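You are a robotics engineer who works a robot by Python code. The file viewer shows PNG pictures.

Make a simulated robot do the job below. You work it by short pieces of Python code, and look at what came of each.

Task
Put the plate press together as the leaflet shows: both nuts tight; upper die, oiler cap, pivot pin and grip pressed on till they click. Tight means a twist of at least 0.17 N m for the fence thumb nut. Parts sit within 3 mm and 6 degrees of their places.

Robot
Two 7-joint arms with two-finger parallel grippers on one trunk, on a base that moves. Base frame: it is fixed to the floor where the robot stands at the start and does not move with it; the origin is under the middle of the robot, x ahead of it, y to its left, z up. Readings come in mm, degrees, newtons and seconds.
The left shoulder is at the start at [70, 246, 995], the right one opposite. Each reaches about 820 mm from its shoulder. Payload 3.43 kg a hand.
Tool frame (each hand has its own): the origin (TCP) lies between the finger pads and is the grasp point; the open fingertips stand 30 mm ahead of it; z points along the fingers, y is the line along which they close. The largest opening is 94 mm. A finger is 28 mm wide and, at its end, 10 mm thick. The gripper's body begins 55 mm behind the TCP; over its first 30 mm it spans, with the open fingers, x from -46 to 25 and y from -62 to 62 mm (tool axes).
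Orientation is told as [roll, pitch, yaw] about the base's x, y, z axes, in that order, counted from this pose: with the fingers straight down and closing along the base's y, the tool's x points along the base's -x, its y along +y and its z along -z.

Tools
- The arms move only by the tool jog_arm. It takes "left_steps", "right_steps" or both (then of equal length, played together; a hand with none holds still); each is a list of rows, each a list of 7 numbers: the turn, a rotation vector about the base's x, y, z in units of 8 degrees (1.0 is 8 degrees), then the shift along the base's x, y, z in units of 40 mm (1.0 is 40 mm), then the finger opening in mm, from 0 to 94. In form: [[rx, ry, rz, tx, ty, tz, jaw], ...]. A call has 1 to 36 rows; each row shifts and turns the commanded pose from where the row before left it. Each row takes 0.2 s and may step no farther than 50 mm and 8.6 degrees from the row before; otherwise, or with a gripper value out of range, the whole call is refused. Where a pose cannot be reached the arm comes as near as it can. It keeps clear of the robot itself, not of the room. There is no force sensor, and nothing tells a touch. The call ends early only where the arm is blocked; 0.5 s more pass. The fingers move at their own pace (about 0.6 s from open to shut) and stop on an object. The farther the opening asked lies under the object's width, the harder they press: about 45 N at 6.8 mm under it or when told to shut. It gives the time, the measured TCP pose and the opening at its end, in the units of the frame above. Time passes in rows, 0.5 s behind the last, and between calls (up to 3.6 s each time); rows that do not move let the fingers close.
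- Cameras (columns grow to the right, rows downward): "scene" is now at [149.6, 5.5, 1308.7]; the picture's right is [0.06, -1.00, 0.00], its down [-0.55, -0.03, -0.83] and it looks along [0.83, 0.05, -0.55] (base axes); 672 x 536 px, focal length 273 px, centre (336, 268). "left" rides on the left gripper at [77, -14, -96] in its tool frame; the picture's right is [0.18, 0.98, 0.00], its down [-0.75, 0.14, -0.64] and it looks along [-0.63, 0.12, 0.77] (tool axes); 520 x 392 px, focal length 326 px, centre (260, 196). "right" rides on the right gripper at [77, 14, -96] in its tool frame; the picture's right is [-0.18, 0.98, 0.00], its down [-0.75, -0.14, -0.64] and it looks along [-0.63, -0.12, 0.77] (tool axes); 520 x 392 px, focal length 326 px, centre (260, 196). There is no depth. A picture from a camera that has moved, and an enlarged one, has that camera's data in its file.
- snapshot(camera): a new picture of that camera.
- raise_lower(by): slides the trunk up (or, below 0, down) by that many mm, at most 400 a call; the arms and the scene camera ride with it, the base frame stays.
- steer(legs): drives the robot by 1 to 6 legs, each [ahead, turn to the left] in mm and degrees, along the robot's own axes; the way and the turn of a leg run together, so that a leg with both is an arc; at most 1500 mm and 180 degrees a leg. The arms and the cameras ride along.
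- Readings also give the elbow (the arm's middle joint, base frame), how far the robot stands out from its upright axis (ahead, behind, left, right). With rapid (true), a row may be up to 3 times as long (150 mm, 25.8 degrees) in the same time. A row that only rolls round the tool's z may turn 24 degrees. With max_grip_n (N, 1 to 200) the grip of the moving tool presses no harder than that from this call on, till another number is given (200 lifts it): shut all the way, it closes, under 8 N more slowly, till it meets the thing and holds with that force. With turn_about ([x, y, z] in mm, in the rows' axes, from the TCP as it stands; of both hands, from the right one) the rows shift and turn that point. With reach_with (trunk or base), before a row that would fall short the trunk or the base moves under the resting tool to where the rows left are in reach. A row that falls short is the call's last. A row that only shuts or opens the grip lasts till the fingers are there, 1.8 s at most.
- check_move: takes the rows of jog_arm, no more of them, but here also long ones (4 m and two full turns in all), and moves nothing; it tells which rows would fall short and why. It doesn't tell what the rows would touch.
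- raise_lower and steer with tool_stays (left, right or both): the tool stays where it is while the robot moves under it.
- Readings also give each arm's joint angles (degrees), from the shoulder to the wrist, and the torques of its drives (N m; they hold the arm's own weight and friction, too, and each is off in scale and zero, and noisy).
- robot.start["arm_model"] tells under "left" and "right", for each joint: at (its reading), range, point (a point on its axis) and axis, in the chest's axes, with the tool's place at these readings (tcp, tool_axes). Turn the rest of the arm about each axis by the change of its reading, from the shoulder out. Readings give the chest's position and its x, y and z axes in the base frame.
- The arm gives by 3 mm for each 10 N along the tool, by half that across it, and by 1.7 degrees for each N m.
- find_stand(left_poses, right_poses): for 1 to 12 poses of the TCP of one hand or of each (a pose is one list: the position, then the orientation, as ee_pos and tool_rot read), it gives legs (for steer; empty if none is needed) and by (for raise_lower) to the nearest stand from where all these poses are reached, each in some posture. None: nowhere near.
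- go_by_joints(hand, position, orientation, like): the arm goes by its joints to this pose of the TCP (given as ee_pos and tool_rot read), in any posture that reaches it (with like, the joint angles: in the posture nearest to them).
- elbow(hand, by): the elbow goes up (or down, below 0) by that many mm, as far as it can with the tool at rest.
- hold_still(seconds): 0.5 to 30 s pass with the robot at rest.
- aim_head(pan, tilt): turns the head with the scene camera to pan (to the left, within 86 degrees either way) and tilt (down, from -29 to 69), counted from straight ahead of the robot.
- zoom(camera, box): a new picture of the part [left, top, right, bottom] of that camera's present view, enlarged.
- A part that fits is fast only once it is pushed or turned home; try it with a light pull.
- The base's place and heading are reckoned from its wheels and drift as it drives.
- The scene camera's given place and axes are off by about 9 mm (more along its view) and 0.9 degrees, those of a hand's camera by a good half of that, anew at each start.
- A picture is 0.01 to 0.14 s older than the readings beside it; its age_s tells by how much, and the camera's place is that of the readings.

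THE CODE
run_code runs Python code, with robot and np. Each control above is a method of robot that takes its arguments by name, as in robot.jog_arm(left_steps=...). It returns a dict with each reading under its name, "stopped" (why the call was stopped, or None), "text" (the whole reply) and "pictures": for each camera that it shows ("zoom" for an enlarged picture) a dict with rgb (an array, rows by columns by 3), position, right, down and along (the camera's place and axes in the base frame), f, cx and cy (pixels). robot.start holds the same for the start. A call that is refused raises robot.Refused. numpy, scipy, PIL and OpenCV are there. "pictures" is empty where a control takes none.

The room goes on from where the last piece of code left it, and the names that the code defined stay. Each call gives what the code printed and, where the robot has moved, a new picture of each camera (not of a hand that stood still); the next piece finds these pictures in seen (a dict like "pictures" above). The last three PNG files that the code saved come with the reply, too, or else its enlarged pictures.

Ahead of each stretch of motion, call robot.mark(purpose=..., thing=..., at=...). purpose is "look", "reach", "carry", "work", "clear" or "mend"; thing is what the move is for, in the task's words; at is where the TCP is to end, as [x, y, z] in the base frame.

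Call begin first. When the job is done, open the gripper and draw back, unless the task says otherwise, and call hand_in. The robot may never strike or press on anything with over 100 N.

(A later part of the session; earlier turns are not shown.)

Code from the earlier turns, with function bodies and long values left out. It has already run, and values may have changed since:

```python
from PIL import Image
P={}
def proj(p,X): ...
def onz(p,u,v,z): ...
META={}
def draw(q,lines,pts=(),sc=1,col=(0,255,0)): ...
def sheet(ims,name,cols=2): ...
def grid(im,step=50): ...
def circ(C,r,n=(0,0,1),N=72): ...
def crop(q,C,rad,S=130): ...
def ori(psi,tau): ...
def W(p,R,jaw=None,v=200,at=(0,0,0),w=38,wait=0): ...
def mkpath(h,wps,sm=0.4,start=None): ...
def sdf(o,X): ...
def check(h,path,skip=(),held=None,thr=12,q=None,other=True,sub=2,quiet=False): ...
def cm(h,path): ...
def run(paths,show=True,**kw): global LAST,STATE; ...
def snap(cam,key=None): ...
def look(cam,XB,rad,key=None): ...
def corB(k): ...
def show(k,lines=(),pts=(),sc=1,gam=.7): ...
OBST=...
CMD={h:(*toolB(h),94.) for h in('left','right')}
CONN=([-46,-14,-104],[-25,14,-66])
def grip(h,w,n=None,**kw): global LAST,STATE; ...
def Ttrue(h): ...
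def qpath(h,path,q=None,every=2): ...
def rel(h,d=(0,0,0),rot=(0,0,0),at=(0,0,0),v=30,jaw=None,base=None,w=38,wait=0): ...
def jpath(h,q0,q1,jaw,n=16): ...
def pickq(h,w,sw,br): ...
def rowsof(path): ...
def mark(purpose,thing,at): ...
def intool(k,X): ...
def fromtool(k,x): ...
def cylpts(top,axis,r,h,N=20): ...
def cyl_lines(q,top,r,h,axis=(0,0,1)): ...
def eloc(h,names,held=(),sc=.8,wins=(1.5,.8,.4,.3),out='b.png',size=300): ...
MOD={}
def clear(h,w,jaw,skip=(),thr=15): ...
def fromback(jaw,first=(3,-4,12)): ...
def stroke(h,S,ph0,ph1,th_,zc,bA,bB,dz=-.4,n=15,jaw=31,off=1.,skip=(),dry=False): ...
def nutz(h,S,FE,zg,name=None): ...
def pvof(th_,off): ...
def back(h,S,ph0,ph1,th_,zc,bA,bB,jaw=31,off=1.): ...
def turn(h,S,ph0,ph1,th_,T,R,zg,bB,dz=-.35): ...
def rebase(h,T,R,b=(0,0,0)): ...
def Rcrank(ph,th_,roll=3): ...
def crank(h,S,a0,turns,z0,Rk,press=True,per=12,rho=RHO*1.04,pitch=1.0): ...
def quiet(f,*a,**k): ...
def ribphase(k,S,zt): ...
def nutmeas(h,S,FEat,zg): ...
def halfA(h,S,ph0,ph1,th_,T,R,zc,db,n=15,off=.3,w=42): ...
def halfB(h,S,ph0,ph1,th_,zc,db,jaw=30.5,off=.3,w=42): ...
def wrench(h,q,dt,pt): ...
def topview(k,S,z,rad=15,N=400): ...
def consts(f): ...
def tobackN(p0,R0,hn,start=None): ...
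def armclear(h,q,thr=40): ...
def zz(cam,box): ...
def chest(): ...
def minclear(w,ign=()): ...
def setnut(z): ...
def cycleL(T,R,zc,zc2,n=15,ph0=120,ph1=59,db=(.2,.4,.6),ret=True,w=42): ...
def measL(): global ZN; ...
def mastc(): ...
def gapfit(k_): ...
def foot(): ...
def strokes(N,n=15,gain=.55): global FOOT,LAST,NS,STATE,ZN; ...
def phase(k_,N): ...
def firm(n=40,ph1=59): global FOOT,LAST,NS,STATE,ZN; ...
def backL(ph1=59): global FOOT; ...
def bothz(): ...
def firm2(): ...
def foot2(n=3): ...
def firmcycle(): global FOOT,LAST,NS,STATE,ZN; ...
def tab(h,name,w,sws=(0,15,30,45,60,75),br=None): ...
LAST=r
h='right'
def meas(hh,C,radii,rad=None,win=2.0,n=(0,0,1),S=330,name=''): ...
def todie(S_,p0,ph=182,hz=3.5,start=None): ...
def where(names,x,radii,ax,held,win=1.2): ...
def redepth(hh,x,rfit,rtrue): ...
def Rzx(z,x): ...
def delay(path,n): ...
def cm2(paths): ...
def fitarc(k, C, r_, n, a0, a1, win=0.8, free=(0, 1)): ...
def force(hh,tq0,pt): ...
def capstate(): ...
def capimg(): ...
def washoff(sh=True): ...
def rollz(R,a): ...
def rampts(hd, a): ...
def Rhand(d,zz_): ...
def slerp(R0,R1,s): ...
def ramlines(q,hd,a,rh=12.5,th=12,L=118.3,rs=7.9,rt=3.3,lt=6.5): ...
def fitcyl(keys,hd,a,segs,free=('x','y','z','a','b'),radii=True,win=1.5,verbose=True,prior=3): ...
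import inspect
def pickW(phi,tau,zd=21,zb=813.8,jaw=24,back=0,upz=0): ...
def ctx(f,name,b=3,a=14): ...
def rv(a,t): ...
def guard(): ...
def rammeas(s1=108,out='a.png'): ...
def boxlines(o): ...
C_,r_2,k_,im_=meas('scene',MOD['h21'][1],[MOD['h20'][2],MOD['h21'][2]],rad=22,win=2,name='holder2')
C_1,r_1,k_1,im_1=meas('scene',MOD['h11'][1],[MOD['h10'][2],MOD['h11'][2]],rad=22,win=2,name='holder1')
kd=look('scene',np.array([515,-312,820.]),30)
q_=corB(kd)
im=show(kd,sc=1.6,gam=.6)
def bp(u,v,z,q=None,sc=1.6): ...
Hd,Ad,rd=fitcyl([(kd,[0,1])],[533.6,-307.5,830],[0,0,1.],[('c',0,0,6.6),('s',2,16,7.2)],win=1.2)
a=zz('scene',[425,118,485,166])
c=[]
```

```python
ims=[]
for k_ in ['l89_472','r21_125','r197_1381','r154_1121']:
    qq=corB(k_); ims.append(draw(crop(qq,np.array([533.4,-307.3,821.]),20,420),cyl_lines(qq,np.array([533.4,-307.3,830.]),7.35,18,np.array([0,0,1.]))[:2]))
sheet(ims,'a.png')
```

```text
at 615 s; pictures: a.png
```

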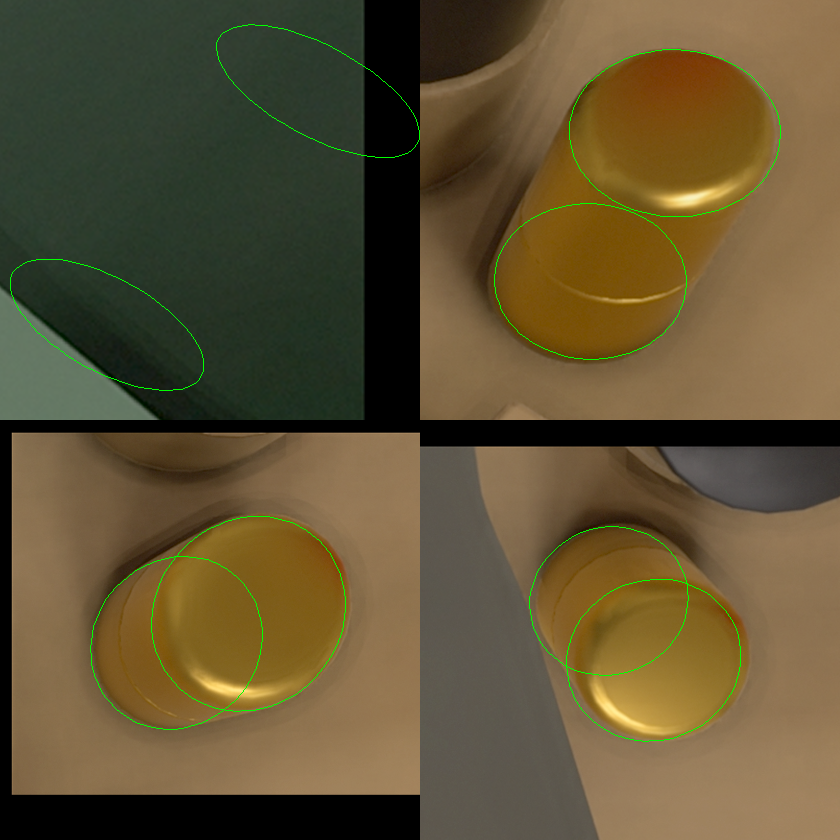

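```python
Rg=rollz(ori(195,78),6)
def gp(zc): return np.array([533.4,-307.3,zc])-Rg@np.array([9.5,0,21.5])
for zc in (824.5,825,825.5):
    p=gp(zc); n=Rg[:,0]; p0=p+14*n; zb=p0[2]-(n[0]*(529.5-p0[0])+n[1]*(-289.7-p0[1]))/n[2]
    w=W(p,Rg,22); print(zc,p.round(1),'finger bottom over rail %.1f'%zb,'overlap %.1f'%(14-((np.array([533.4,-307.3,830])-p)@n)),clear(h,w,22,skip=('die',)))
pg=gp(825.0)
hov=W(pg+[0,0,13]-3*Rg[:,2],Rg,23,v=90)
pr=mkpath(h,[hov]); q,w=check(h,pr,thr=12); t=cm(h,pr)
```

```text
824.5 [ 515.2 -313.2  838.2] finger bottom over rail 821.6 overlap 9.9 [(0.5, ('tip', 'blk1')), (2.9, ('tip', 'bd2H')), (3.0, ('fing', 'blk1'))]
825 [ 515.2 -313.2  838.7] finger bottom over rail 822.1 overlap 9.4 [(1.0, ('tip', 'blk1')), (3.1, ('tip', 'bd2H')), (3.5, ('fing', 'blk1'))]
825.5 [ 515.2 -313.2  839.2] finger bottom over rail 822.6 overlap 8.9 [(1.5, ('tip', 'blk1')), (3.3, ('tip', 'bd2H')), (4.0, ('fing', 'blk1'))]
right 6 rows; ik err 0.1 q [  93.   56.   -7.   96. -101.  101.  -28.] elbow [ 354. -344. 1226.] | close: [((4.0, 6), ('tip', 'die')), ((4.9, 6), ('fing', 'lever')), ((10.2, 6), ('tip', 'bd2H')), ((11.1, 6), ('fing', 'die'))]
every row is in reach
at 615 s; pictures: scene
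```

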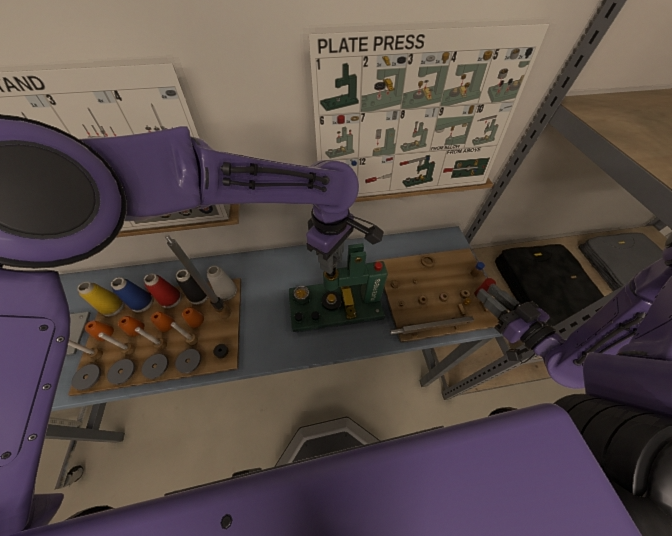

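```python
mark('reach','upper die',pg)
hov=W(pg+[0,0,13]-3*Rg[:,2],Rg,23,v=70); pr=mkpath(h,[hov])
run({h:pr})
def fingl(T,R,jaw):
    L=[]
    for s_ in (1,-1):
        for (z0,z1,th) in ((30,8,10),):
            for y_ in (s_*jaw/2,s_*(jaw/2+th)):
                L.append(np.array([[14,y_,z0],[-14,y_,z0],[-14,y_,z1],[14,y_,z1],[14,y_,z0]])@R.T+T)
    return L
Tt,Rt=Ttrue(h); print(Tt,CMD[h][0])
kd=look('scene',np.array([515,-312,830.]),30); q_=corB(kd)
im1=draw(crop(q_,np.array([520,-310,835.]),45,640),fingl(CMD[h][0],CMD[h][1],LAST['right_grip_width'])+cyl_lines(q_,np.array([533.4,-307.3,830]),7.35,18,np.array([0,0,1.])))
im2=draw(crop(q_,np.array([520,-310,835.]),45,640),[])
sheet([im1,im2],'a.png')
```

```text
t 617.8 chest z 1248.1
right cmd [ 512.4 -314.   852.3] [193.7  78.    5.9] err cam [-2.8  2.3  0.5] ee [-1.7  0.1 -0.2] [ 0.  -0.   0.3] grip 23.1 q [92, 56, -7, 96, -101, 102, -28] elbow [ 355. -345. 1226.]
[ 509.608 -311.634  852.878] [ 512.406 -313.953  852.335]
at 618 s; pictures: scene, right, a.png
```

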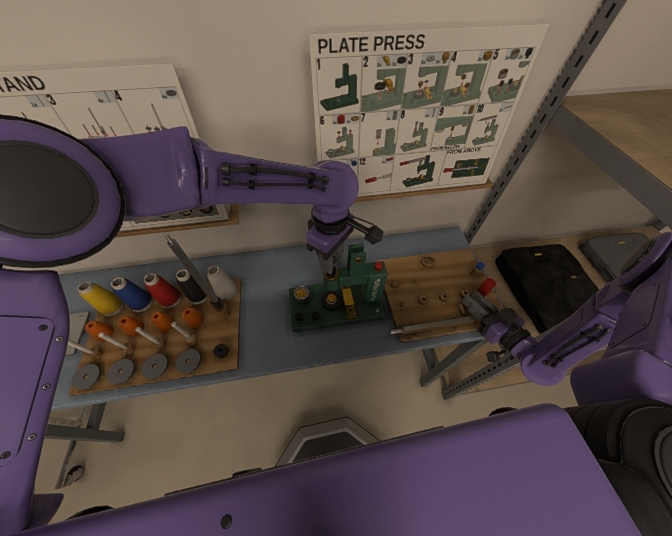

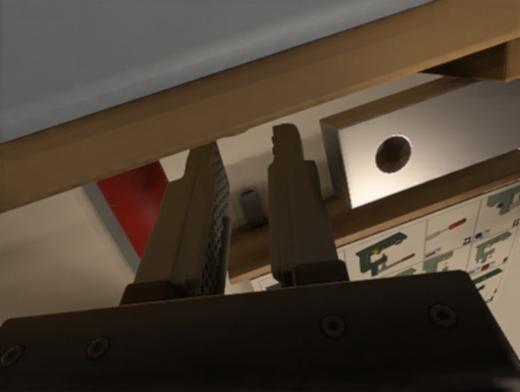

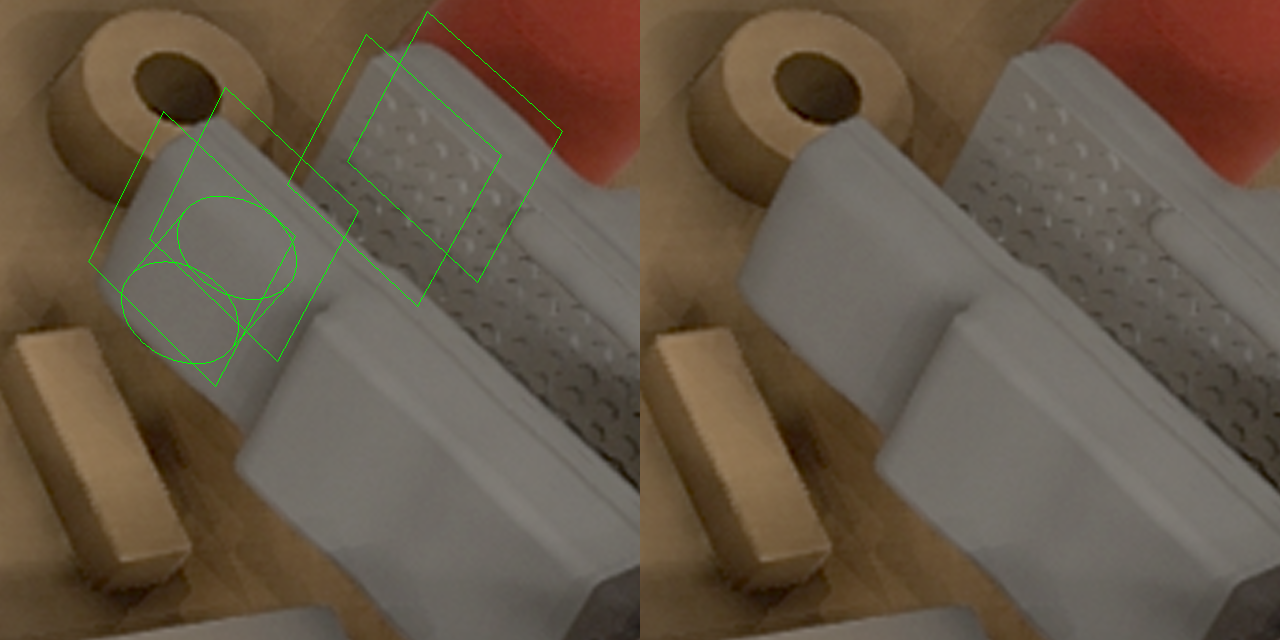

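```python
im1=draw(crop(q_,np.array([520,-310,835.]),45,640),fingl(Tt,Rt,LAST['right_grip_width']))
kr=look(h,np.array([475,-290,830.]),38); qr=corB(kr)
Ls=[np.array([[468.8,-240,844],[468.8,-288.8,844],[468.8,-288.8,818],[468.8,-240,818]]),np.array([[468.8,-288.8,844],[480.5,-288.8,844],[480.5,-288.8,818],[468.8,-288.8,818]]),np.array([[455,-340,812.1],[455,-260,812.1]]),circ(np.array([468.8,-276,831.]),4.3,(1,0,0))]+cyl_lines(qr,np.array([533.4,-307.3,830]),7.35,18,np.array([0,0,1.]))
im2=show(kr,Ls,sc=1.6,gam=.5)
sheet([im1,im2],'a.png')
```

```text
at 618 s; pictures: a.png
```

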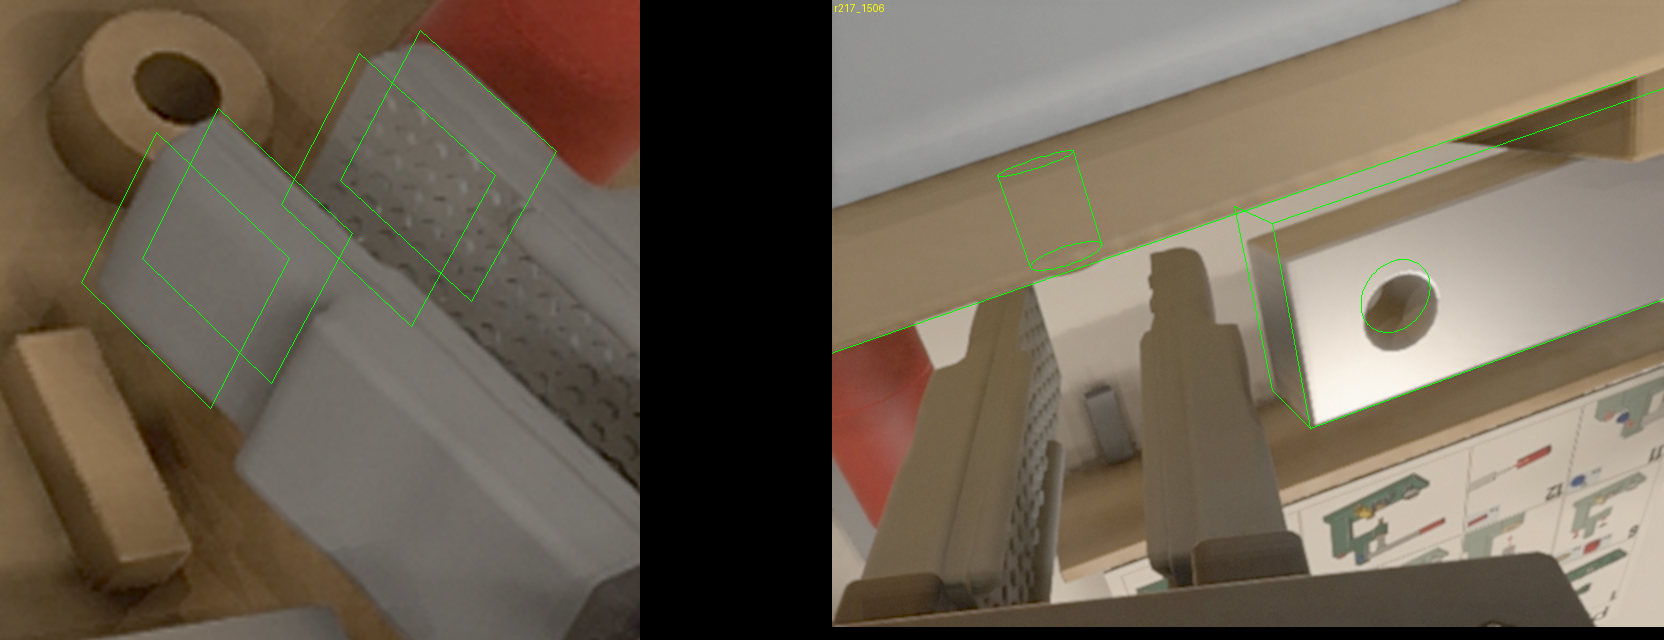

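```python
OBST['lever']=('b',[468.7,-289.2,822],[481,-62,844])
b_=np.array([-2.6,1.9,.4])
w1=W(pg-b_+[0,0,8],Rg,23,v=30); w2=W(pg-b_,Rg,21.5,v=20)
pr=mkpath(h,[w1,w2]); pr=[(a,b,23.) for a,b,_ in pr]
tqR0=np.array(LAST['right_joint torques'])
run({h:pr},show=False); print(force(h,tqR0,CMD[h][0]))
Tt,Rt=Ttrue(h); print(Tt,pg,(Tt-pg), (np.array([533.4,-307.3,825])-Tt)@Rt)
kd=look('scene',np.array([515,-312,830.]),30); q_=corB(kd)
im1=draw(crop(q_,np.array([520,-310,830.]),45,640),fingl(Tt,Rt,LAST['right_grip_width'])+cyl_lines(q_,np.array([533.4,-307.3,830]),7.35,18,np.array([0,0,1.])))
im2=draw(crop(q_,np.array([520,-310,830.]),45,640),[])
sheet([im1,im2],'a.png')
```

```text
[-0.8 -0.6  0.3]
[ 518.031 -314.735  839.147] [ 515.241 -313.194  838.712] [ 2.79  -1.541  0.435] [10.642  2.066 19.342]
at 619 s; pictures: scene, right, a.png
```

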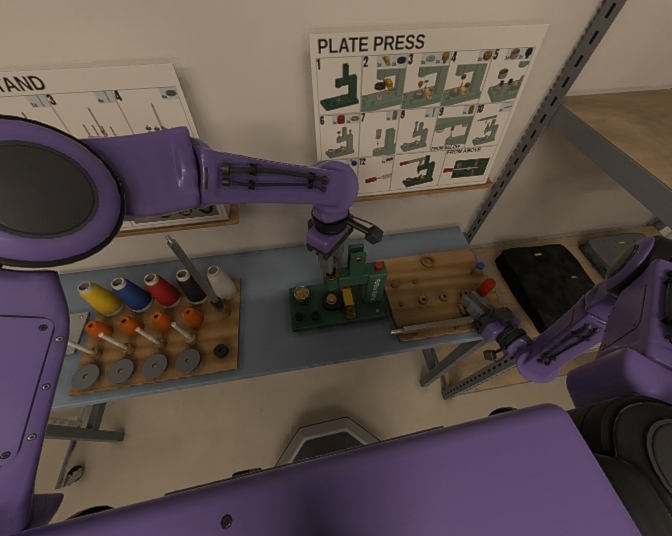

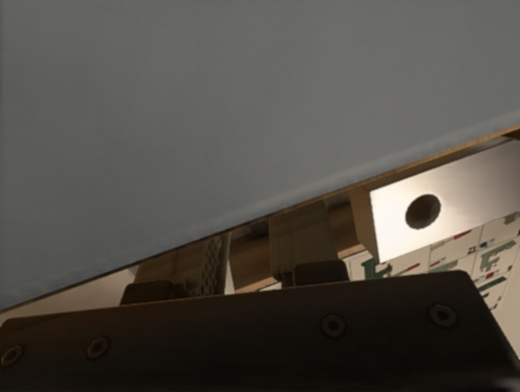

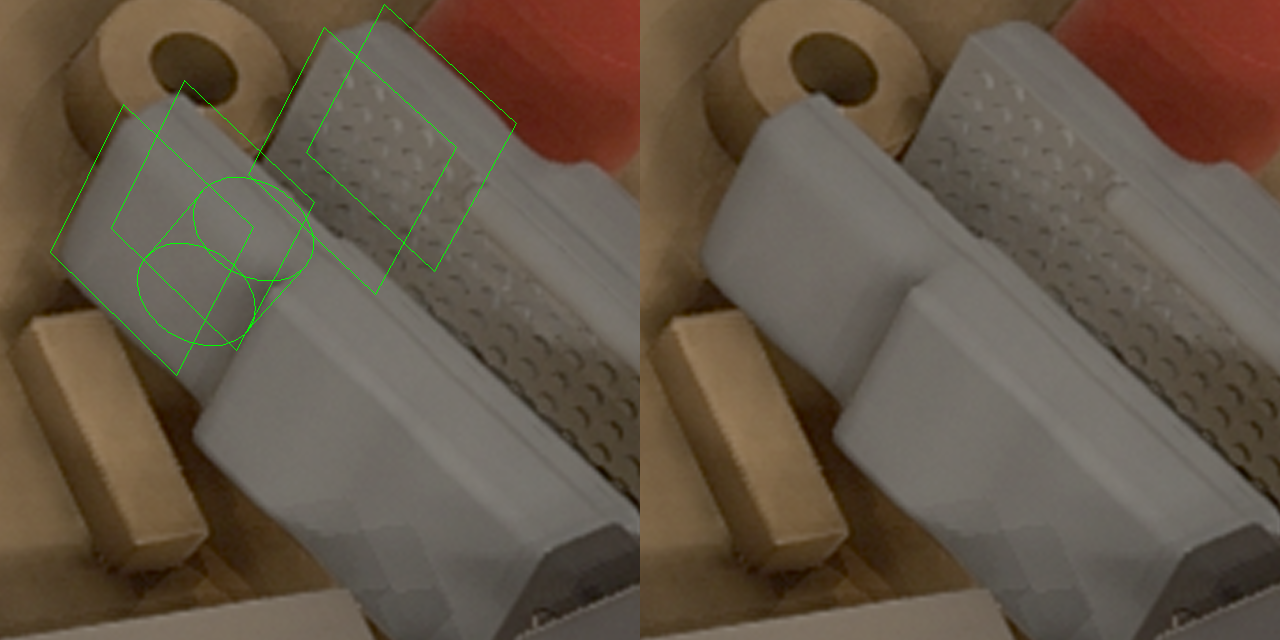

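```python
tqR0=np.array(LAST['right_joint torques'])
grip(h,0,40); print(LAST['right_grip_width'],force(h,tqR0,CMD[h][0]))
```

```text
t 620.1 None
right cmd [ 517.8 -315.1  838.3] [193.7  78.    5.9] err cam [-0.1  0.1  1.1] ee [ 1.5 -1.6  0.3] [-0.  -0.3  0.2] grip 13.3 q [87, 55, -3, 92, -100, 102, -27] elbow [ 364. -338. 1211.]
13.3 [-2.7  1.6  0. ]
at 620 s; pictures: scene, right
```

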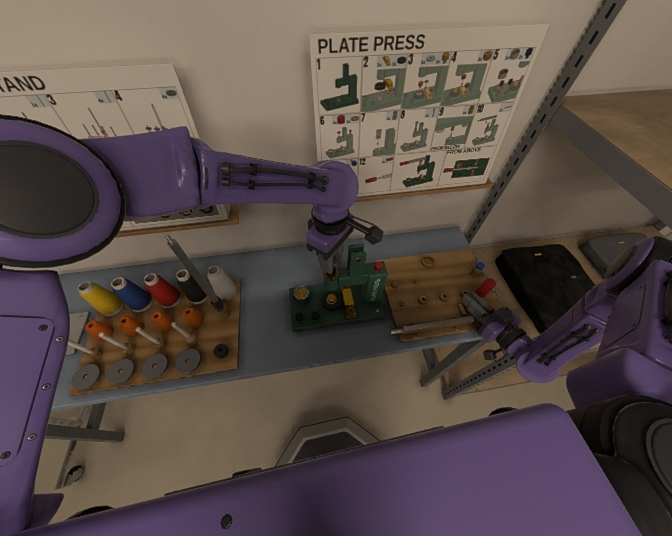

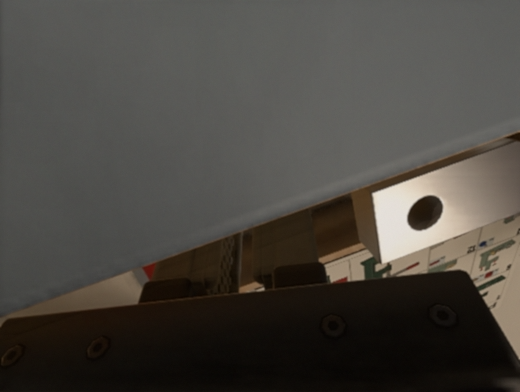

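```python
mark('carry','upper die',[575,68,875])
w1=rel(h,[0,0,14],v=45); w2=rel(h,[-6,-2,52],v=90)
pr=mkpath(h,[w1,w2]); q,w=check(h,pr,skip=('die',),thr=6)
run({h:pr})
Tt,Rt=Ttrue(h); xd=np.array([533.4,-307.3,812.1]); 
a0=Rg.T@np.array([0,0,-1.]); a0[1]=0; a0/=np.linalg.norm(a0)   # toward the socket end, tool axes
x0=np.array([10.6,0,19.3])+13*a0; print(a0,x0)
k0=snap(h); kz=look(h,fromtool(k0,x0-9*a0),20)
Xs=fromtool(kz,x0); Ab=Rt@a0
show(kz,cyl_lines(corB(kz),Xs,7.4,18,Ab)+[circ(Xs,3.5,Ab)],sc=1.6,gam=.5).save('a.png')
```

```text
right 6 rows; ik err 0.1 q [ 106.   56.  -18.  103. -102.  101.  -28.] elbow [ 353. -345. 1264.] | close: [((1.5, 1), ('tip', 'bd2H')), ((4.3, 1), ('tip', 'blk1')), ((4.5, 1), ('fing', 'blk1')), ((5.9, 1), ('tip', 'tray'))]
t 621.6 chest z 1248.1
right cmd [ 511.8 -317.1  890.3] [193.7  78.    5.9] err cam [-0.6 -0.4 -0.5] ee [-0.8 -1.2 -1.8] [-0.  -0.2  0.2] grip 13.3 q [105, 56, -18, 103, -102, 102, -28] elbow [ 357. -345. 1260.]
[0.978 0.    0.209] [23.313  0.    22.017]
at 622 s; pictures: scene, right, a.png
```

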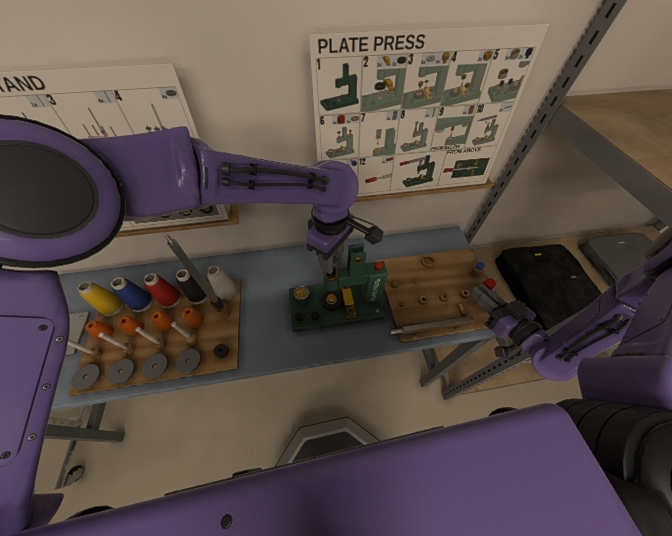

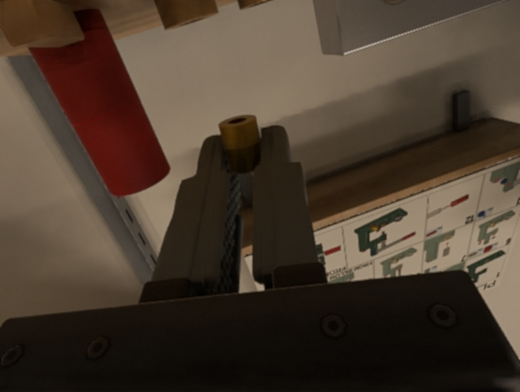

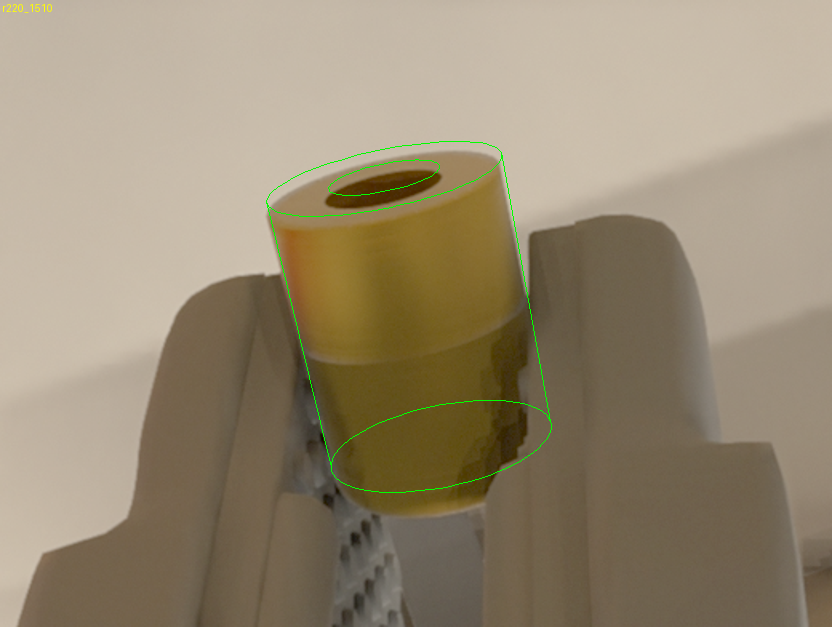

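```python
Hd,Ad,rd=fitcyl([(kz,[0,1,2])],Xs-.7*Ab,Ab,[('c',0,0,7.45),('c',0,0,3.65),('s',0.5,8,7.45)],win=.8)
xD=intool(kz,Hd); aD=intool(kz,Hd+Ad)-xD; print(xD,aD,np.degrees(np.arcsin(aD[1:])))
show(kz,cyl_lines(corB(kz),Hd,rd[0],19.5,Ad)+[circ(Hd,rd[1],Ad),circ(Hd-8.5*Ad,rd[0],Ad)],sc=1.6,gam=.5).save('a.png')
```

```text
fit [ 526.97 -311.05  863.23] [-0.022  0.08  -0.997] [7.39 3.69 7.41] med 0.28
[22.67  -0.282 21.908] [ 0.979 -0.019  0.204] [-1.06 11.75]
at 622 s; pictures: a.png
```

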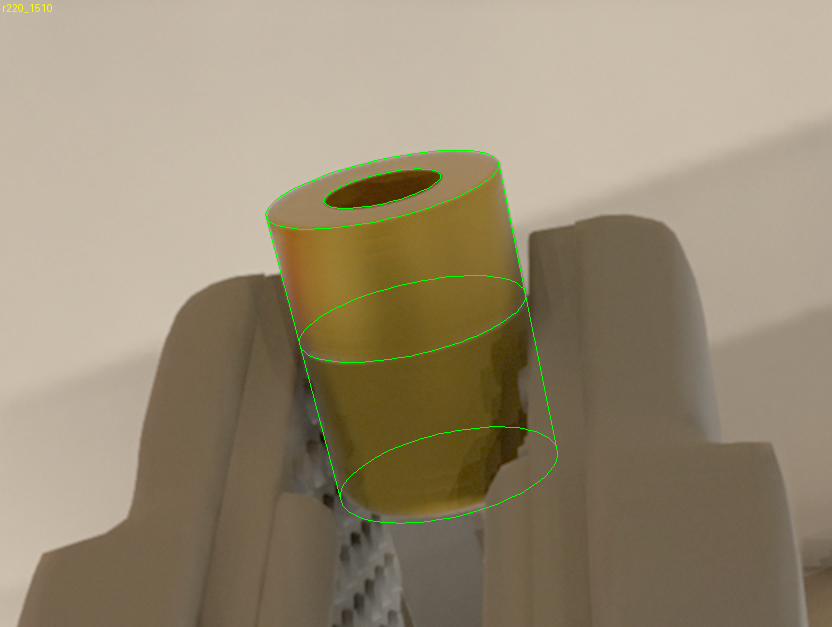

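```python
print(OBST['nutF'],OBST['bd2P'],OBST['studF'],CONN)
def bx(lo,hi,n=7):
    g_=np.stack(np.meshgrid(*[np.linspace(a,b,max(n,int((b-a)/3)+2)) for a,b in zip(lo,hi)],indexing='ij'),-1).reshape(-1,3)
    m=((g_==np.array(lo))|(g_==np.array(hi))).any(1);return g_[m]
def fine(jaw):
    j=jaw/2
    return {'body':bx([-25,-50,-103],[25,50,-55]),'conn':bx([-46,-14,-104],[-25,14,-66]),'flange':cylpts(np.array([0,0,-103.]),np.array([0,0,1.]),38,42),
      'fing':np.vstack([bx([-14,j,-55],[14,j+15,10]),bx([-14,-j-15,-55],[14,-j,10])]),'tip':np.vstack([bx([-14,j,10],[14,j+10,30]),bx([-14,-j-10,10],[14,-j,30])])}
def clearF(p,R,jaw,skip=(),thr=12):
    out=[]
    for n,X in fine(jaw).items():
        X=X@R.T+p
        for on,o in OBST.items():
            if on in skip: continue
            d_=sdf(o,X).min()
            if d_<thr: out.append((round(float(d_),1),n,on))
    return sorted(out)[:5]
def insR(phi,lean=0):
    # die axis vertical (or leaning by lean deg toward the hand's heading)
    u=np.array([np.cos(np.radians(phi-180)),np.sin(np.radians(phi-180)),0]);a=np.array([0,0,1.])*np.cos(np.radians(lean))+u*np.sin(np.radians(lean))
    F1=Rzx(aD,[0,0,1.]);F2=Rzx(a,u);return F2@F1.T
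for phi in (180,185,190,195,200,205):
    R=insR(phi);p=np.array([594,75.55,899])-R@xD
    print(phi,p.round(1),clearF(p,R,14,skip=('die',)));tab(h,'   ',W(p,R),(60,75,90,105),br=1)
```

```text
('c', 548, 29.6, 12.3, 828, 843.6) ('c', 550.1, 125.45, 10.8, 834, 846.8) ('c', 548, 29.6, 3, 821.95, 837.2) ([-46, -14, -104], [-25, 14, -66])
180 [577.2  75.7 872.3] [(5.6, 'flange', 'bench'), (5.9, 'conn', 'bench'), (7.1, 'body', 'nutF'), (9.0, 'conn', 'plate'), (10.9, 'fing', 'ldieP')]
    60:68 2 32 86 -82 151 83 | 75:61 11 43 86 -89 142 81 | 90:52 18 55 86 -95 130 82 | 105:42 23 69 86 -100 118 84
185 [577.2  74.2 872.3] [(3.3, 'body', 'nutF'), (5.6, 'flange', 'bench'), (5.9, 'conn', 'bench'), (7.6, 'conn', 'plate'), (9.7, 'body', 'washF')]
    60:68 6 32 88 -84 144 87 | 75:61 15 43 88 -90 134 87 | 90:52 22 56 88 -95 122 88 | 105:41 26 71 88 -101 110 89
190 [577.4  72.8 872.3] [(-0.1, 'body', 'nutF'), (5.6, 'flange', 'bench'), (5.7, 'conn', 'plate'), (5.9, 'conn', 'bench'), (6.8, 'fing', 'nutF')]
    60:67 10 33 89 -86 137 92 | 75:60 18 45 89 -92 126 92 | 90:51 25 58 89 -97 114 93 | 105:39 30 74 89 -102 101 95
195 [577.7  71.3 872.3] [(-3.1, 'body', 'nutF'), (3.2, 'conn', 'plate'), (4.3, 'fing', 'nutF'), (5.6, 'flange', 'bench'), (5.9, 'conn', 'bench')]
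    60:67 14 34 90 -88 129 97 | 75:59 22 46 90 -94 118 98 | 90:49 29 60 90 -99 105 99 | 105:37 33 77 90 -104 93 101
200 [578.1  69.9 872.3] [(-5.6, 'body', 'nutF'), (0.2, 'conn', 'plate'), (3.4, 'fing', 'nutF'), (3.7, 'body', 'studF'), (5.6, 'flange', 'bench')]
    60:67 18 35 90 -91 122 102 | 75:58 26 48 90 -96 110 103 | 90:47 32 63 90 -101 97 105 | 105:34 36 81 90 -107 85 108
205 [578.7  68.6 872.3] [(-7.4, 'body', 'nutF'), (-3.2, 'conn', 'plate'), (1.4, 'body', 'studF'), (3.3, 'conn', 'fenceP'), (3.4, 'fing', 'nutF')]
    60:66 21 37 91 -94 114 108 | 75:57 30 51 91 -99 102 109 | 90:45 35 67 91 -104 89 112 | 105:32 38 85 91 -111 77 115
at 622 s; pictures: none, as the robot has not moved
```

```python
Ri=insR(184); pi_=np.array([594,75.55,899])-Ri@xD
preI=W(pi_+[-42,-3,6],Ri,0,v=100)
p0,R0,_=CMD[h]
def rollpath(R0,R1,s,sgn):
    # interpolate the tool z by slerp and the roll the chosen way round
    z0,z1=R0[:,2],R1[:,2];ax_=np.cross(z0,z1);an=np.arcsin(np.linalg.norm(ax_));Rz=rv(ax_,an)@R0;M=Rz.T@R1;ro=np.degrees(np.arctan2(M[1,0],M[0,0]))
    if ro*sgn<0: ro+=360*sgn
    return rollz(rv(ax_,an*s)@R0,ro*s),ro
Rm1,ro=rollpath(R0,Ri,.33,1);Rm2,_=rollpath(R0,Ri,.66,1);print(ro,Rm1[:,0])
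wr=[W([510,-190,905],Rm1,0,v=200),W([512,-50,900],Rm2,0,v=200),preI]
pr=mkpath(h,wr); q,w=check(h,pr,skip=('die',),thr=15); qpath(h,pr); t=cm(h,pr)
pr2=mkpath(h,wr+[W(pi_,Ri,0)]); t=cm(h,pr2)
for sw in (80,90,100,110):
    q2=pickq(h,preI,sw,1); pj,qs=jpath(h,np.array(LAST['right_joint angles']),q2,14); print(sw,q2.round()); q,w=check(h,pj,other=True,thr=15,qs=qs)
    print([p[0].round().tolist() for p in pj[::2]])
```

```text
175.10764515970513 [-0.208  0.869 -0.449]
right 26 rows; ik err 0.3 q [  58.   17.   44.   94. -103.  145.   74.] elbow [ 420. -162. 1083.] | close: [((7.5, 17), ('body', 'lever')), ((11.6, 19), ('conn', 'lever')), ((11.9, 26), ('conn', 'bench'))]
2 [ 512. -301.  892.] [192.  79.  13.] [ 105.   55.  -17.  105. -101.  103.  -24.] [ 356. -343. 1263.] 0
4 [ 511. -268.  896.] [190.  81.  28.] [ 104.   56.  -13.  109. -101.  105.  -15.] [ 356. -343. 1258.] 0
6 [ 511. -237.  900.] [188.  83.  42.] [ 101.   56.   -7.  113. -100.  107.   -8.] [ 357. -343. 1250.] 0
8 [ 510. -204.  903.] [185.  85.  57.] [ 97.  56.  -1. 116. -99. 109.  -1.] [ 360. -341. 1239.] 0
10 [ 510. -171.  904.] [183.  87.  71.] [ 91.  55.   7. 118. -99. 113.   6.] [ 366. -334. 1222.] 0
12 [ 511. -135.  903.] [181.  89.  86.] [  84.   52.   15.  118. -100.  118.   14.] [ 377. -321. 1200.] 0
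14 [ 511. -100.  902.] [  3. -91.  80.] [  78.   47.   23.  117. -100.  124.   20.] [ 388. -305. 1178.] 0
16 [512. -64. 900.] [  2. -93.  64.] [  72.   43.   30.  116. -101.  130.   27.] [ 398. -284. 1155.] 0
18 [515. -33. 897.] [  2. -95.  50.] [  68.   37.   34.  113. -102.  134.   36.] [ 407. -261. 1136.] 0
20 [521.  -2. 891.] [  2. -97.  35.] [  65.   32.   38.  108. -103.  138.   46.] [ 414. -235. 1118.] 0
22 [527.  27. 886.] [  3. -99.  21.] [  62.   26.   41.  103. -103.  141.   57.] [ 418. -208. 1103.] 0
24 [532.  57. 881.] [   4. -101.    6.] [  60.   20.   44.   97. -103.  144.   69.] [ 420. -178. 1088.] 0
26 [535.  72. 878.] [   4. -102.   -1.] [  58.   17.   44.   94. -103.  145.   74.] [ 420. -162. 1083.] 0
every row is in reach
every row is in reach
80 [  60.   15.   42.   94. -102.  148.   74.]
right 16 rows; ik err 0.0 q [  60.   15.   42.   94. -102.  148.   74.] elbow [ 425. -155. 1088.] | close: [((-23.0, 11), ('tip', 'column')), ((-21.0, 11), ('fing', 'column')), ((-5.9, 8), ('body', 'lever')), ((-1.7, 11), ('body', 'plate')), ((-1.5, 11), ('body', 'tray')), ((-0.5, 13), ('conn', 'lever')), ((2.1, 6), ('cam', 'lever')), ((7.2, 12), ('body', 'bench')), ((8.2, 11), ('wrist', 'bench')), ((8.5, 15), ('conn', 'bench')), ((8.9, 14), ('fing', 'nutF')), ((9.2, 12), ('conn', 'plate')), ((10.9, 12), ('conn', 'tray')), ((11.1, 10), ('body', 'w1H')), ((11.3, 10), ('wrist', 'tray')), ((11.6, 3), ('cam', 'lb1')), ((12.2, 5), ('body', 'lb1')), ((12.7, 9), ('wrist', 'lever')), ((12.8, 12), ('tip', 'beam')), ((14.4, 3), ('cam', 'tray'))]
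[[511.0, -318.0, 889.0], [541.0, -276.0, 894.0], [563.0, -228.0, 895.0], [576.0, -176.0, 894.0], [581.0, -123.0, 891.0], [578.0, -70.0, 888.0], [569.0, -20.0, 884.0], [554.0, 28.0, 881.0], [535.0, 72.0, 878.0]]
90 [  54.   21.   50.   94. -103.  138.   77.]
right 16 rows; ik err 0.0 q [  54.   21.   50.   94. -103.  138.   77.] elbow [ 405. -179. 1070.] | close: [((-22.4, 11), ('tip', 'column')), ((-13.3, 11), ('fing', 'column')), ((-6.1, 10), ('body', 'lever')), ((-5.4, 12), ('conn', 'lever')), ((-5.3, 10), ('body', 'tray')), ((1.3, 12), ('body', 'bench')), ((4.6, 11), ('body', 'plate')), ((4.7, 5), ('body', 'lb1')), ((5.5, 13), ('fing', 'nutF')), ((6.0, 14), ('conn', 'bench')), ((8.4, 11), ('conn', 'tray')), ((9.8, 7), ('cam', 'lever')), ((11.8, 10), ('wrist', 'bench')), ((12.5, 4), ('cam', 'tray')), ((13.3, 8), ('body', 'ldieH')), ((14.0, 12), ('conn', 'plate')), ((14.8, 14), ('fing', 'studF'))]
[[511.0, -318.0, 889.0], [538.0, -272.0, 889.0], [558.0, -221.0, 887.0], [569.0, -167.0, 883.0], [572.0, -113.0, 880.0], [569.0, -60.0, 878.0], [560.0, -11.0, 877.0], [549.0, 33.0, 877.0], [535.0, 72.0, 878.0]]
100 [  47.   25.   59.   94. -105.  128.   79.]
right 16 rows; ik err 0.0 q [  47.   25.   59.   94. -105.  128.   79.] elbow [ 381. -199. 1052.] | close: [((-20.9, 10), ('tip', 'column')), ((-6.1, 7), ('body', 'lever')), ((-6.1, 12), ('conn', 'lever')), ((-6.0, 9), ('body', 'tray')), ((-4.6, 10), ('fing', 'column')), ((-4.3, 11), ('body', 'bench')), ((0.5, 5), ('body', 'lb1')), ((2.0, 13), ('fing', 'nutF')), ((3.6, 11), ('conn', 'tray')), ((3.7, 14), ('conn', 'bench')), ((9.9, 10), ('fing', 'lever')), ((10.2, 13), ('fing', 'studF')), ((10.7, 13), ('tip', 'nutF')), ((11.3, 13), ('fing', 'fenceBlk')), ((12.4, 4), ('cam', 'tray')), ((14.2, 10), ('body', 'plate')), ((14.3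, 13), ('tip', 'fenceBlk')), ((14.9, 11), ('fing', 'plate'))]
[[511.0, -318.0, 889.0], [536.0, -268.0, 884.0], [552.0, -212.0, 878.0], [560.0, -155.0, 873.0], [562.0, -99.0, 869.0], [558.0, -46.0, 868.0], [551.0, 1.0, 870.0], [543.0, 41.0, 874.0], [535.0, 72.0, 878.0]]
110 [  39.   29.   69.   94. -107.  119.   82.]
right 16 rows; ik err 0.0 q [  39.   29.   69.   94. -107.  119.   82.] elbow [ 353. -214. 1035.] | close: [((-11.5, 9), ('tip', 'column')), ((-9.0, 11), ('body', 'bench')), ((-6.1, 6), ('body', 'lever')), ((-6.0, 8), ('body', 'tray')), ((-5.9, 9), ('conn', 'lever')), ((-2.9, 4), ('body', 'lb1')), ((-2.7, 12), ('fing', 'nutF')), ((0.2, 9), ('fing', 'lever')), ((1.9, 11), ('conn', 'tray')), ((1.9, 13), ('conn', 'bench')), ((3.2, 12), ('tip', 'nutF')), ((3.4, 9), ('fing', 'column')), ((5.6, 12), ('fing', 'studF')), ((8.9, 12), ('tip', 'fenceBlk')), ((9.9, 10), ('fing', 'plate')), ((11.0, 12), ('fing', 'fenceBlk')), ((11.4, 3), ('body', 'blk1')), ((11.9, 12), ('fing', 'washF')), ((12.4, 7), ('fing', 'w1H')), ((12.5, 12), ('fing', 'fenceP')), ((12.5, 12), ('tip', 'studF')), ((12.8, 3), ('cam', 'bench')), ((15.0, 9), ('fing', 'tray'))]
[[511.0, -318.0, 889.0], [533.0, -262.0, 879.0], [547.0, -201.0, 870.0], [552.0, -140.0, 863.0], [551.0, -81.0, 859.0], [547.0, -28.0, 861.0], [542.0, 16.0, 866.0], [538.0, 50.0, 873.0], [535.0, 72.0, 878.0]]
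at 622 s; pictures: scene
```

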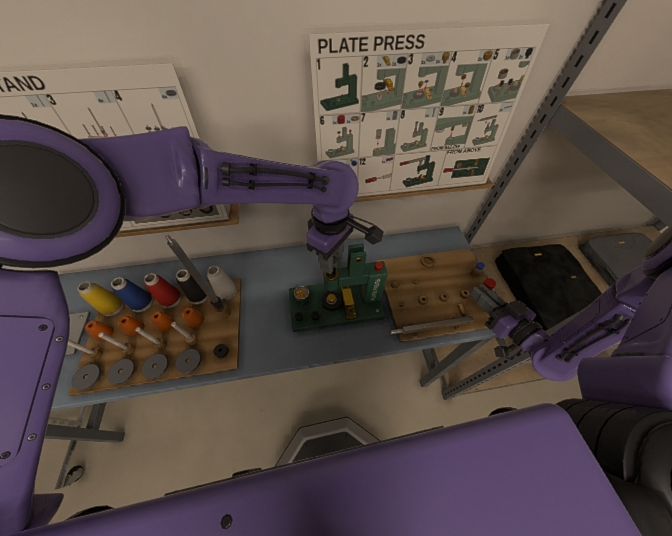

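```python
for phi in (175,165,155,140,125):
    R=insR(phi); pp=mkpath(h,wr[:2]+[W(np.array([552,72,905])-R@xD,R,0,v=300)])
    rows_=np.array(rowsof(pp)); 
    t=robot.check_move(right_steps=[list(map(float,r_)) for r_ in rows_[:36]])['text']; print(phi,len(rows_),t)
```

```text
175 26 every row is in reach
165 26 every row is in reach
155 26 every row is in reach
140 27 every row is in reach
125 28 right hand would fall short: row 27, 28 (row 27: the arm would meet the robot's body; short by 5.0 mm and 3.0 degrees; the last pose is in reach with the trunk moved by -100.0 mm; with reach_with the robot looks for a place from which the rows are in reach)
at 622 s; pictures: scene
```

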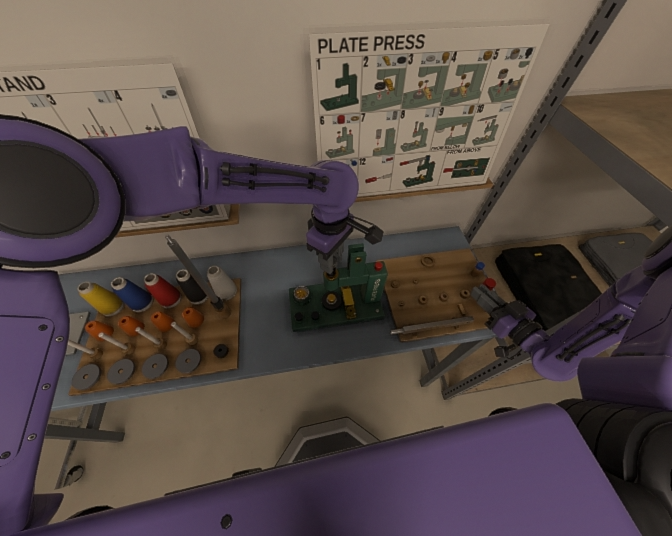

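```python
Ri=insR(182); pi_=np.array([594,75.55,899])-Ri@xD
preI=W(pi_+[-26,-1,3],Ri,0,v=70)
Rm1,ro=rollpath(R0,insR(190),.36,1);Rm2,_=rollpath(R0,insR(190),.74,1)
wr=[W([510,-190,915],Rm1,0,v=200),W([512,-50,914],Rm2,0,v=200),W([528,55,888],insR(186),0,v=150),preI]
pr=mkpath(h,wr); q,w=check(h,pr,skip=('die',),thr=15); t=cm(h,pr)
print([clearF(a,b,14,skip=('die',))[:2] for a,b,_ in pr[-8:]])
if t.startswith('every') and minclear(w)[0]>4:
    run({h:pr})
    kz=look(h,np.array([590,75,902.]),30); show(kz,ramlines(corB(kz),np.array([594,75.55,1019.8]),np.array([0,0,1.]),13.8,12),sc=1.6,gam=.55).save('a.png')
```

```text
right 28 rows; ik err 0.3 q [ 59.  15.  45.  91. -98. 144.  77.] elbow [ 422. -153. 1083.] | close: [((8.9, 28), ('conn', 'bench')), ((14.7, 28), ('body', 'bench')), ((14.8, 18), ('body', 'lever'))]
every row is in reach
[[], [], [], [], [], [], [(10.3, 'conn', 'bench')], [(8.9, 'conn', 'bench')]]
t 627.6 chest z 1248.8
right cmd [551.2  74.1 875.3] [   2.2 -101.8   -1.1] err cam [-0.6  1.3 -0.3] ee [-0.1 -0.1 -0.7] [ 0.2 -0.1  0. ] grip 13.3 q [57, 17, 48, 91, -99, 141, 77] elbow [ 416. -162. 1078.]
at 628 s; pictures: scene, right, a.png
```

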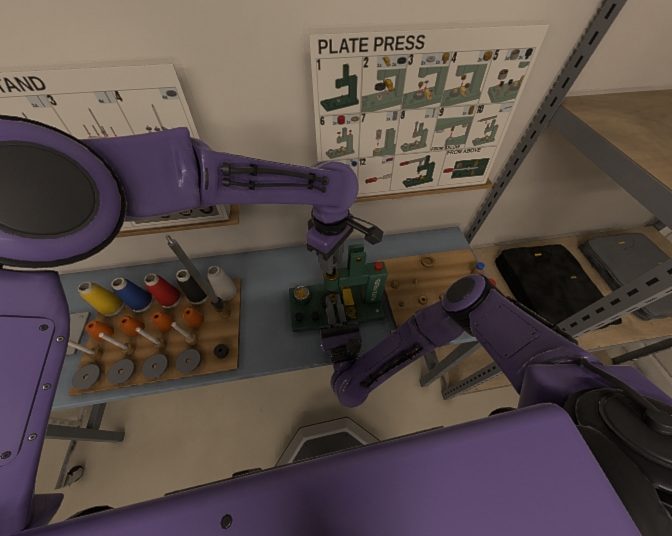

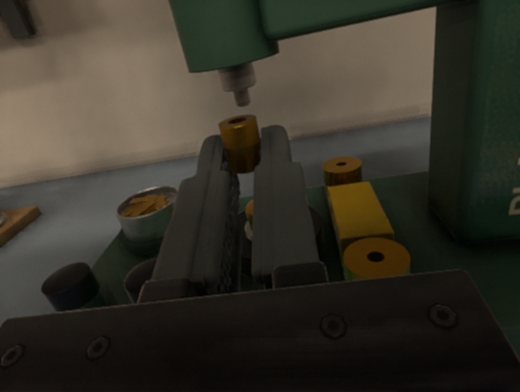

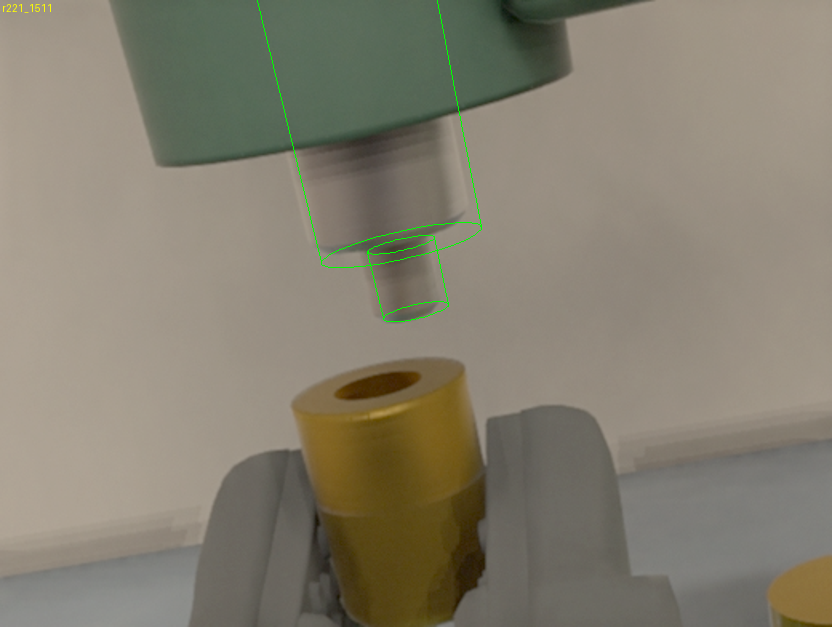

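```python
print({k:MOD[k] for k in ('nutF0','nutF1','nutB0','nutB1')})
T,R=eloc(h,['nutF0','nutF1','nutB0','nutB1','bd1P','guideB'],out='c.png',wins=(3,1.5,.8,.4,.3))
kz=look(h,T+R@xD-[0,0,4],16); Xs=fromtool(kz,xD); Ab=R@aD
H1,A1,r1=fitcyl([(kz,[0,1,2])],Xs,Ab,[('c',0,0,7.4),('c',0,0,3.69),('s',0.5,8,7.4)],win=.6); print('in tool',intool(kz,H1),intool(kz,H1+A1)-intool(kz,H1))
C_,r_2,ks_,im_=meas('scene',H1,[7.4,3.69],rad=16,win=1.5,name='die by scene')
Cn,rn,kn,imn=meas('scene',MOD['nutF0'][1],[MOD['nutF0'][2],MOD['nutF1'][2]],rad=18,win=1.5,name='nutF by scene')
Cb,rb,kb,imb=meas('scene',MOD['bd2P'][1],[MOD['bd2P'][2]],rad=18,win=1.5,name='bd2 by scene')
Cw,rw,kw,imw=meas('scene',[593.87,75.86,968.5],[17.0],rad=28,win=1.5,name='washer by scene')
sheet([im_,imn,imb,imw],'a.png',4)
```

```text
{'nutF0': ('c', array([548. ,  29.6, 843.6]), 3.33), 'nutF1': ('c', array([548. ,  29.6, 843.6]), 12.26), 'nutB0': ('c', array([640. ,  29.6, 843.5]), 3.33), 'nutB1': ('c', array([640. ,  29.6, 843.5]), 12.26)}
right eloc true-cmd [-2.17  0.29  0.08] [ 0.3   0.05 -0.08] prior chi2 19.3 {'nutF0': (59, 0.02), 'nutF1': (43, 0.11), 'nutB0': (59, 0.06), 'nutB1': (59, 0.04), 'bd1P': (50, 0.13), 'guideB': (27, 0.12)}
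fit [565.86  74.63 902.09] [-0.002 -0.011  1.   ] [7.42 3.71 7.38] med 0.31
in tool [22.683 -0.239 21.92 ] [ 0.98  -0.013  0.2  ]
die by scene [566.48  74.45 902.09] [7.58 3.61] sc 5.7
nutF by scene [548.07  29.2  843.6 ] [ 3.21 12.32] sc 5.0
bd2 by scene [549.01 125.44 846.8 ] [10.6] sc 3.4
washer by scene [593.99  75.33 968.5 ] [17.03] sc 5.3
at 628 s; pictures: c.png, a.png
```

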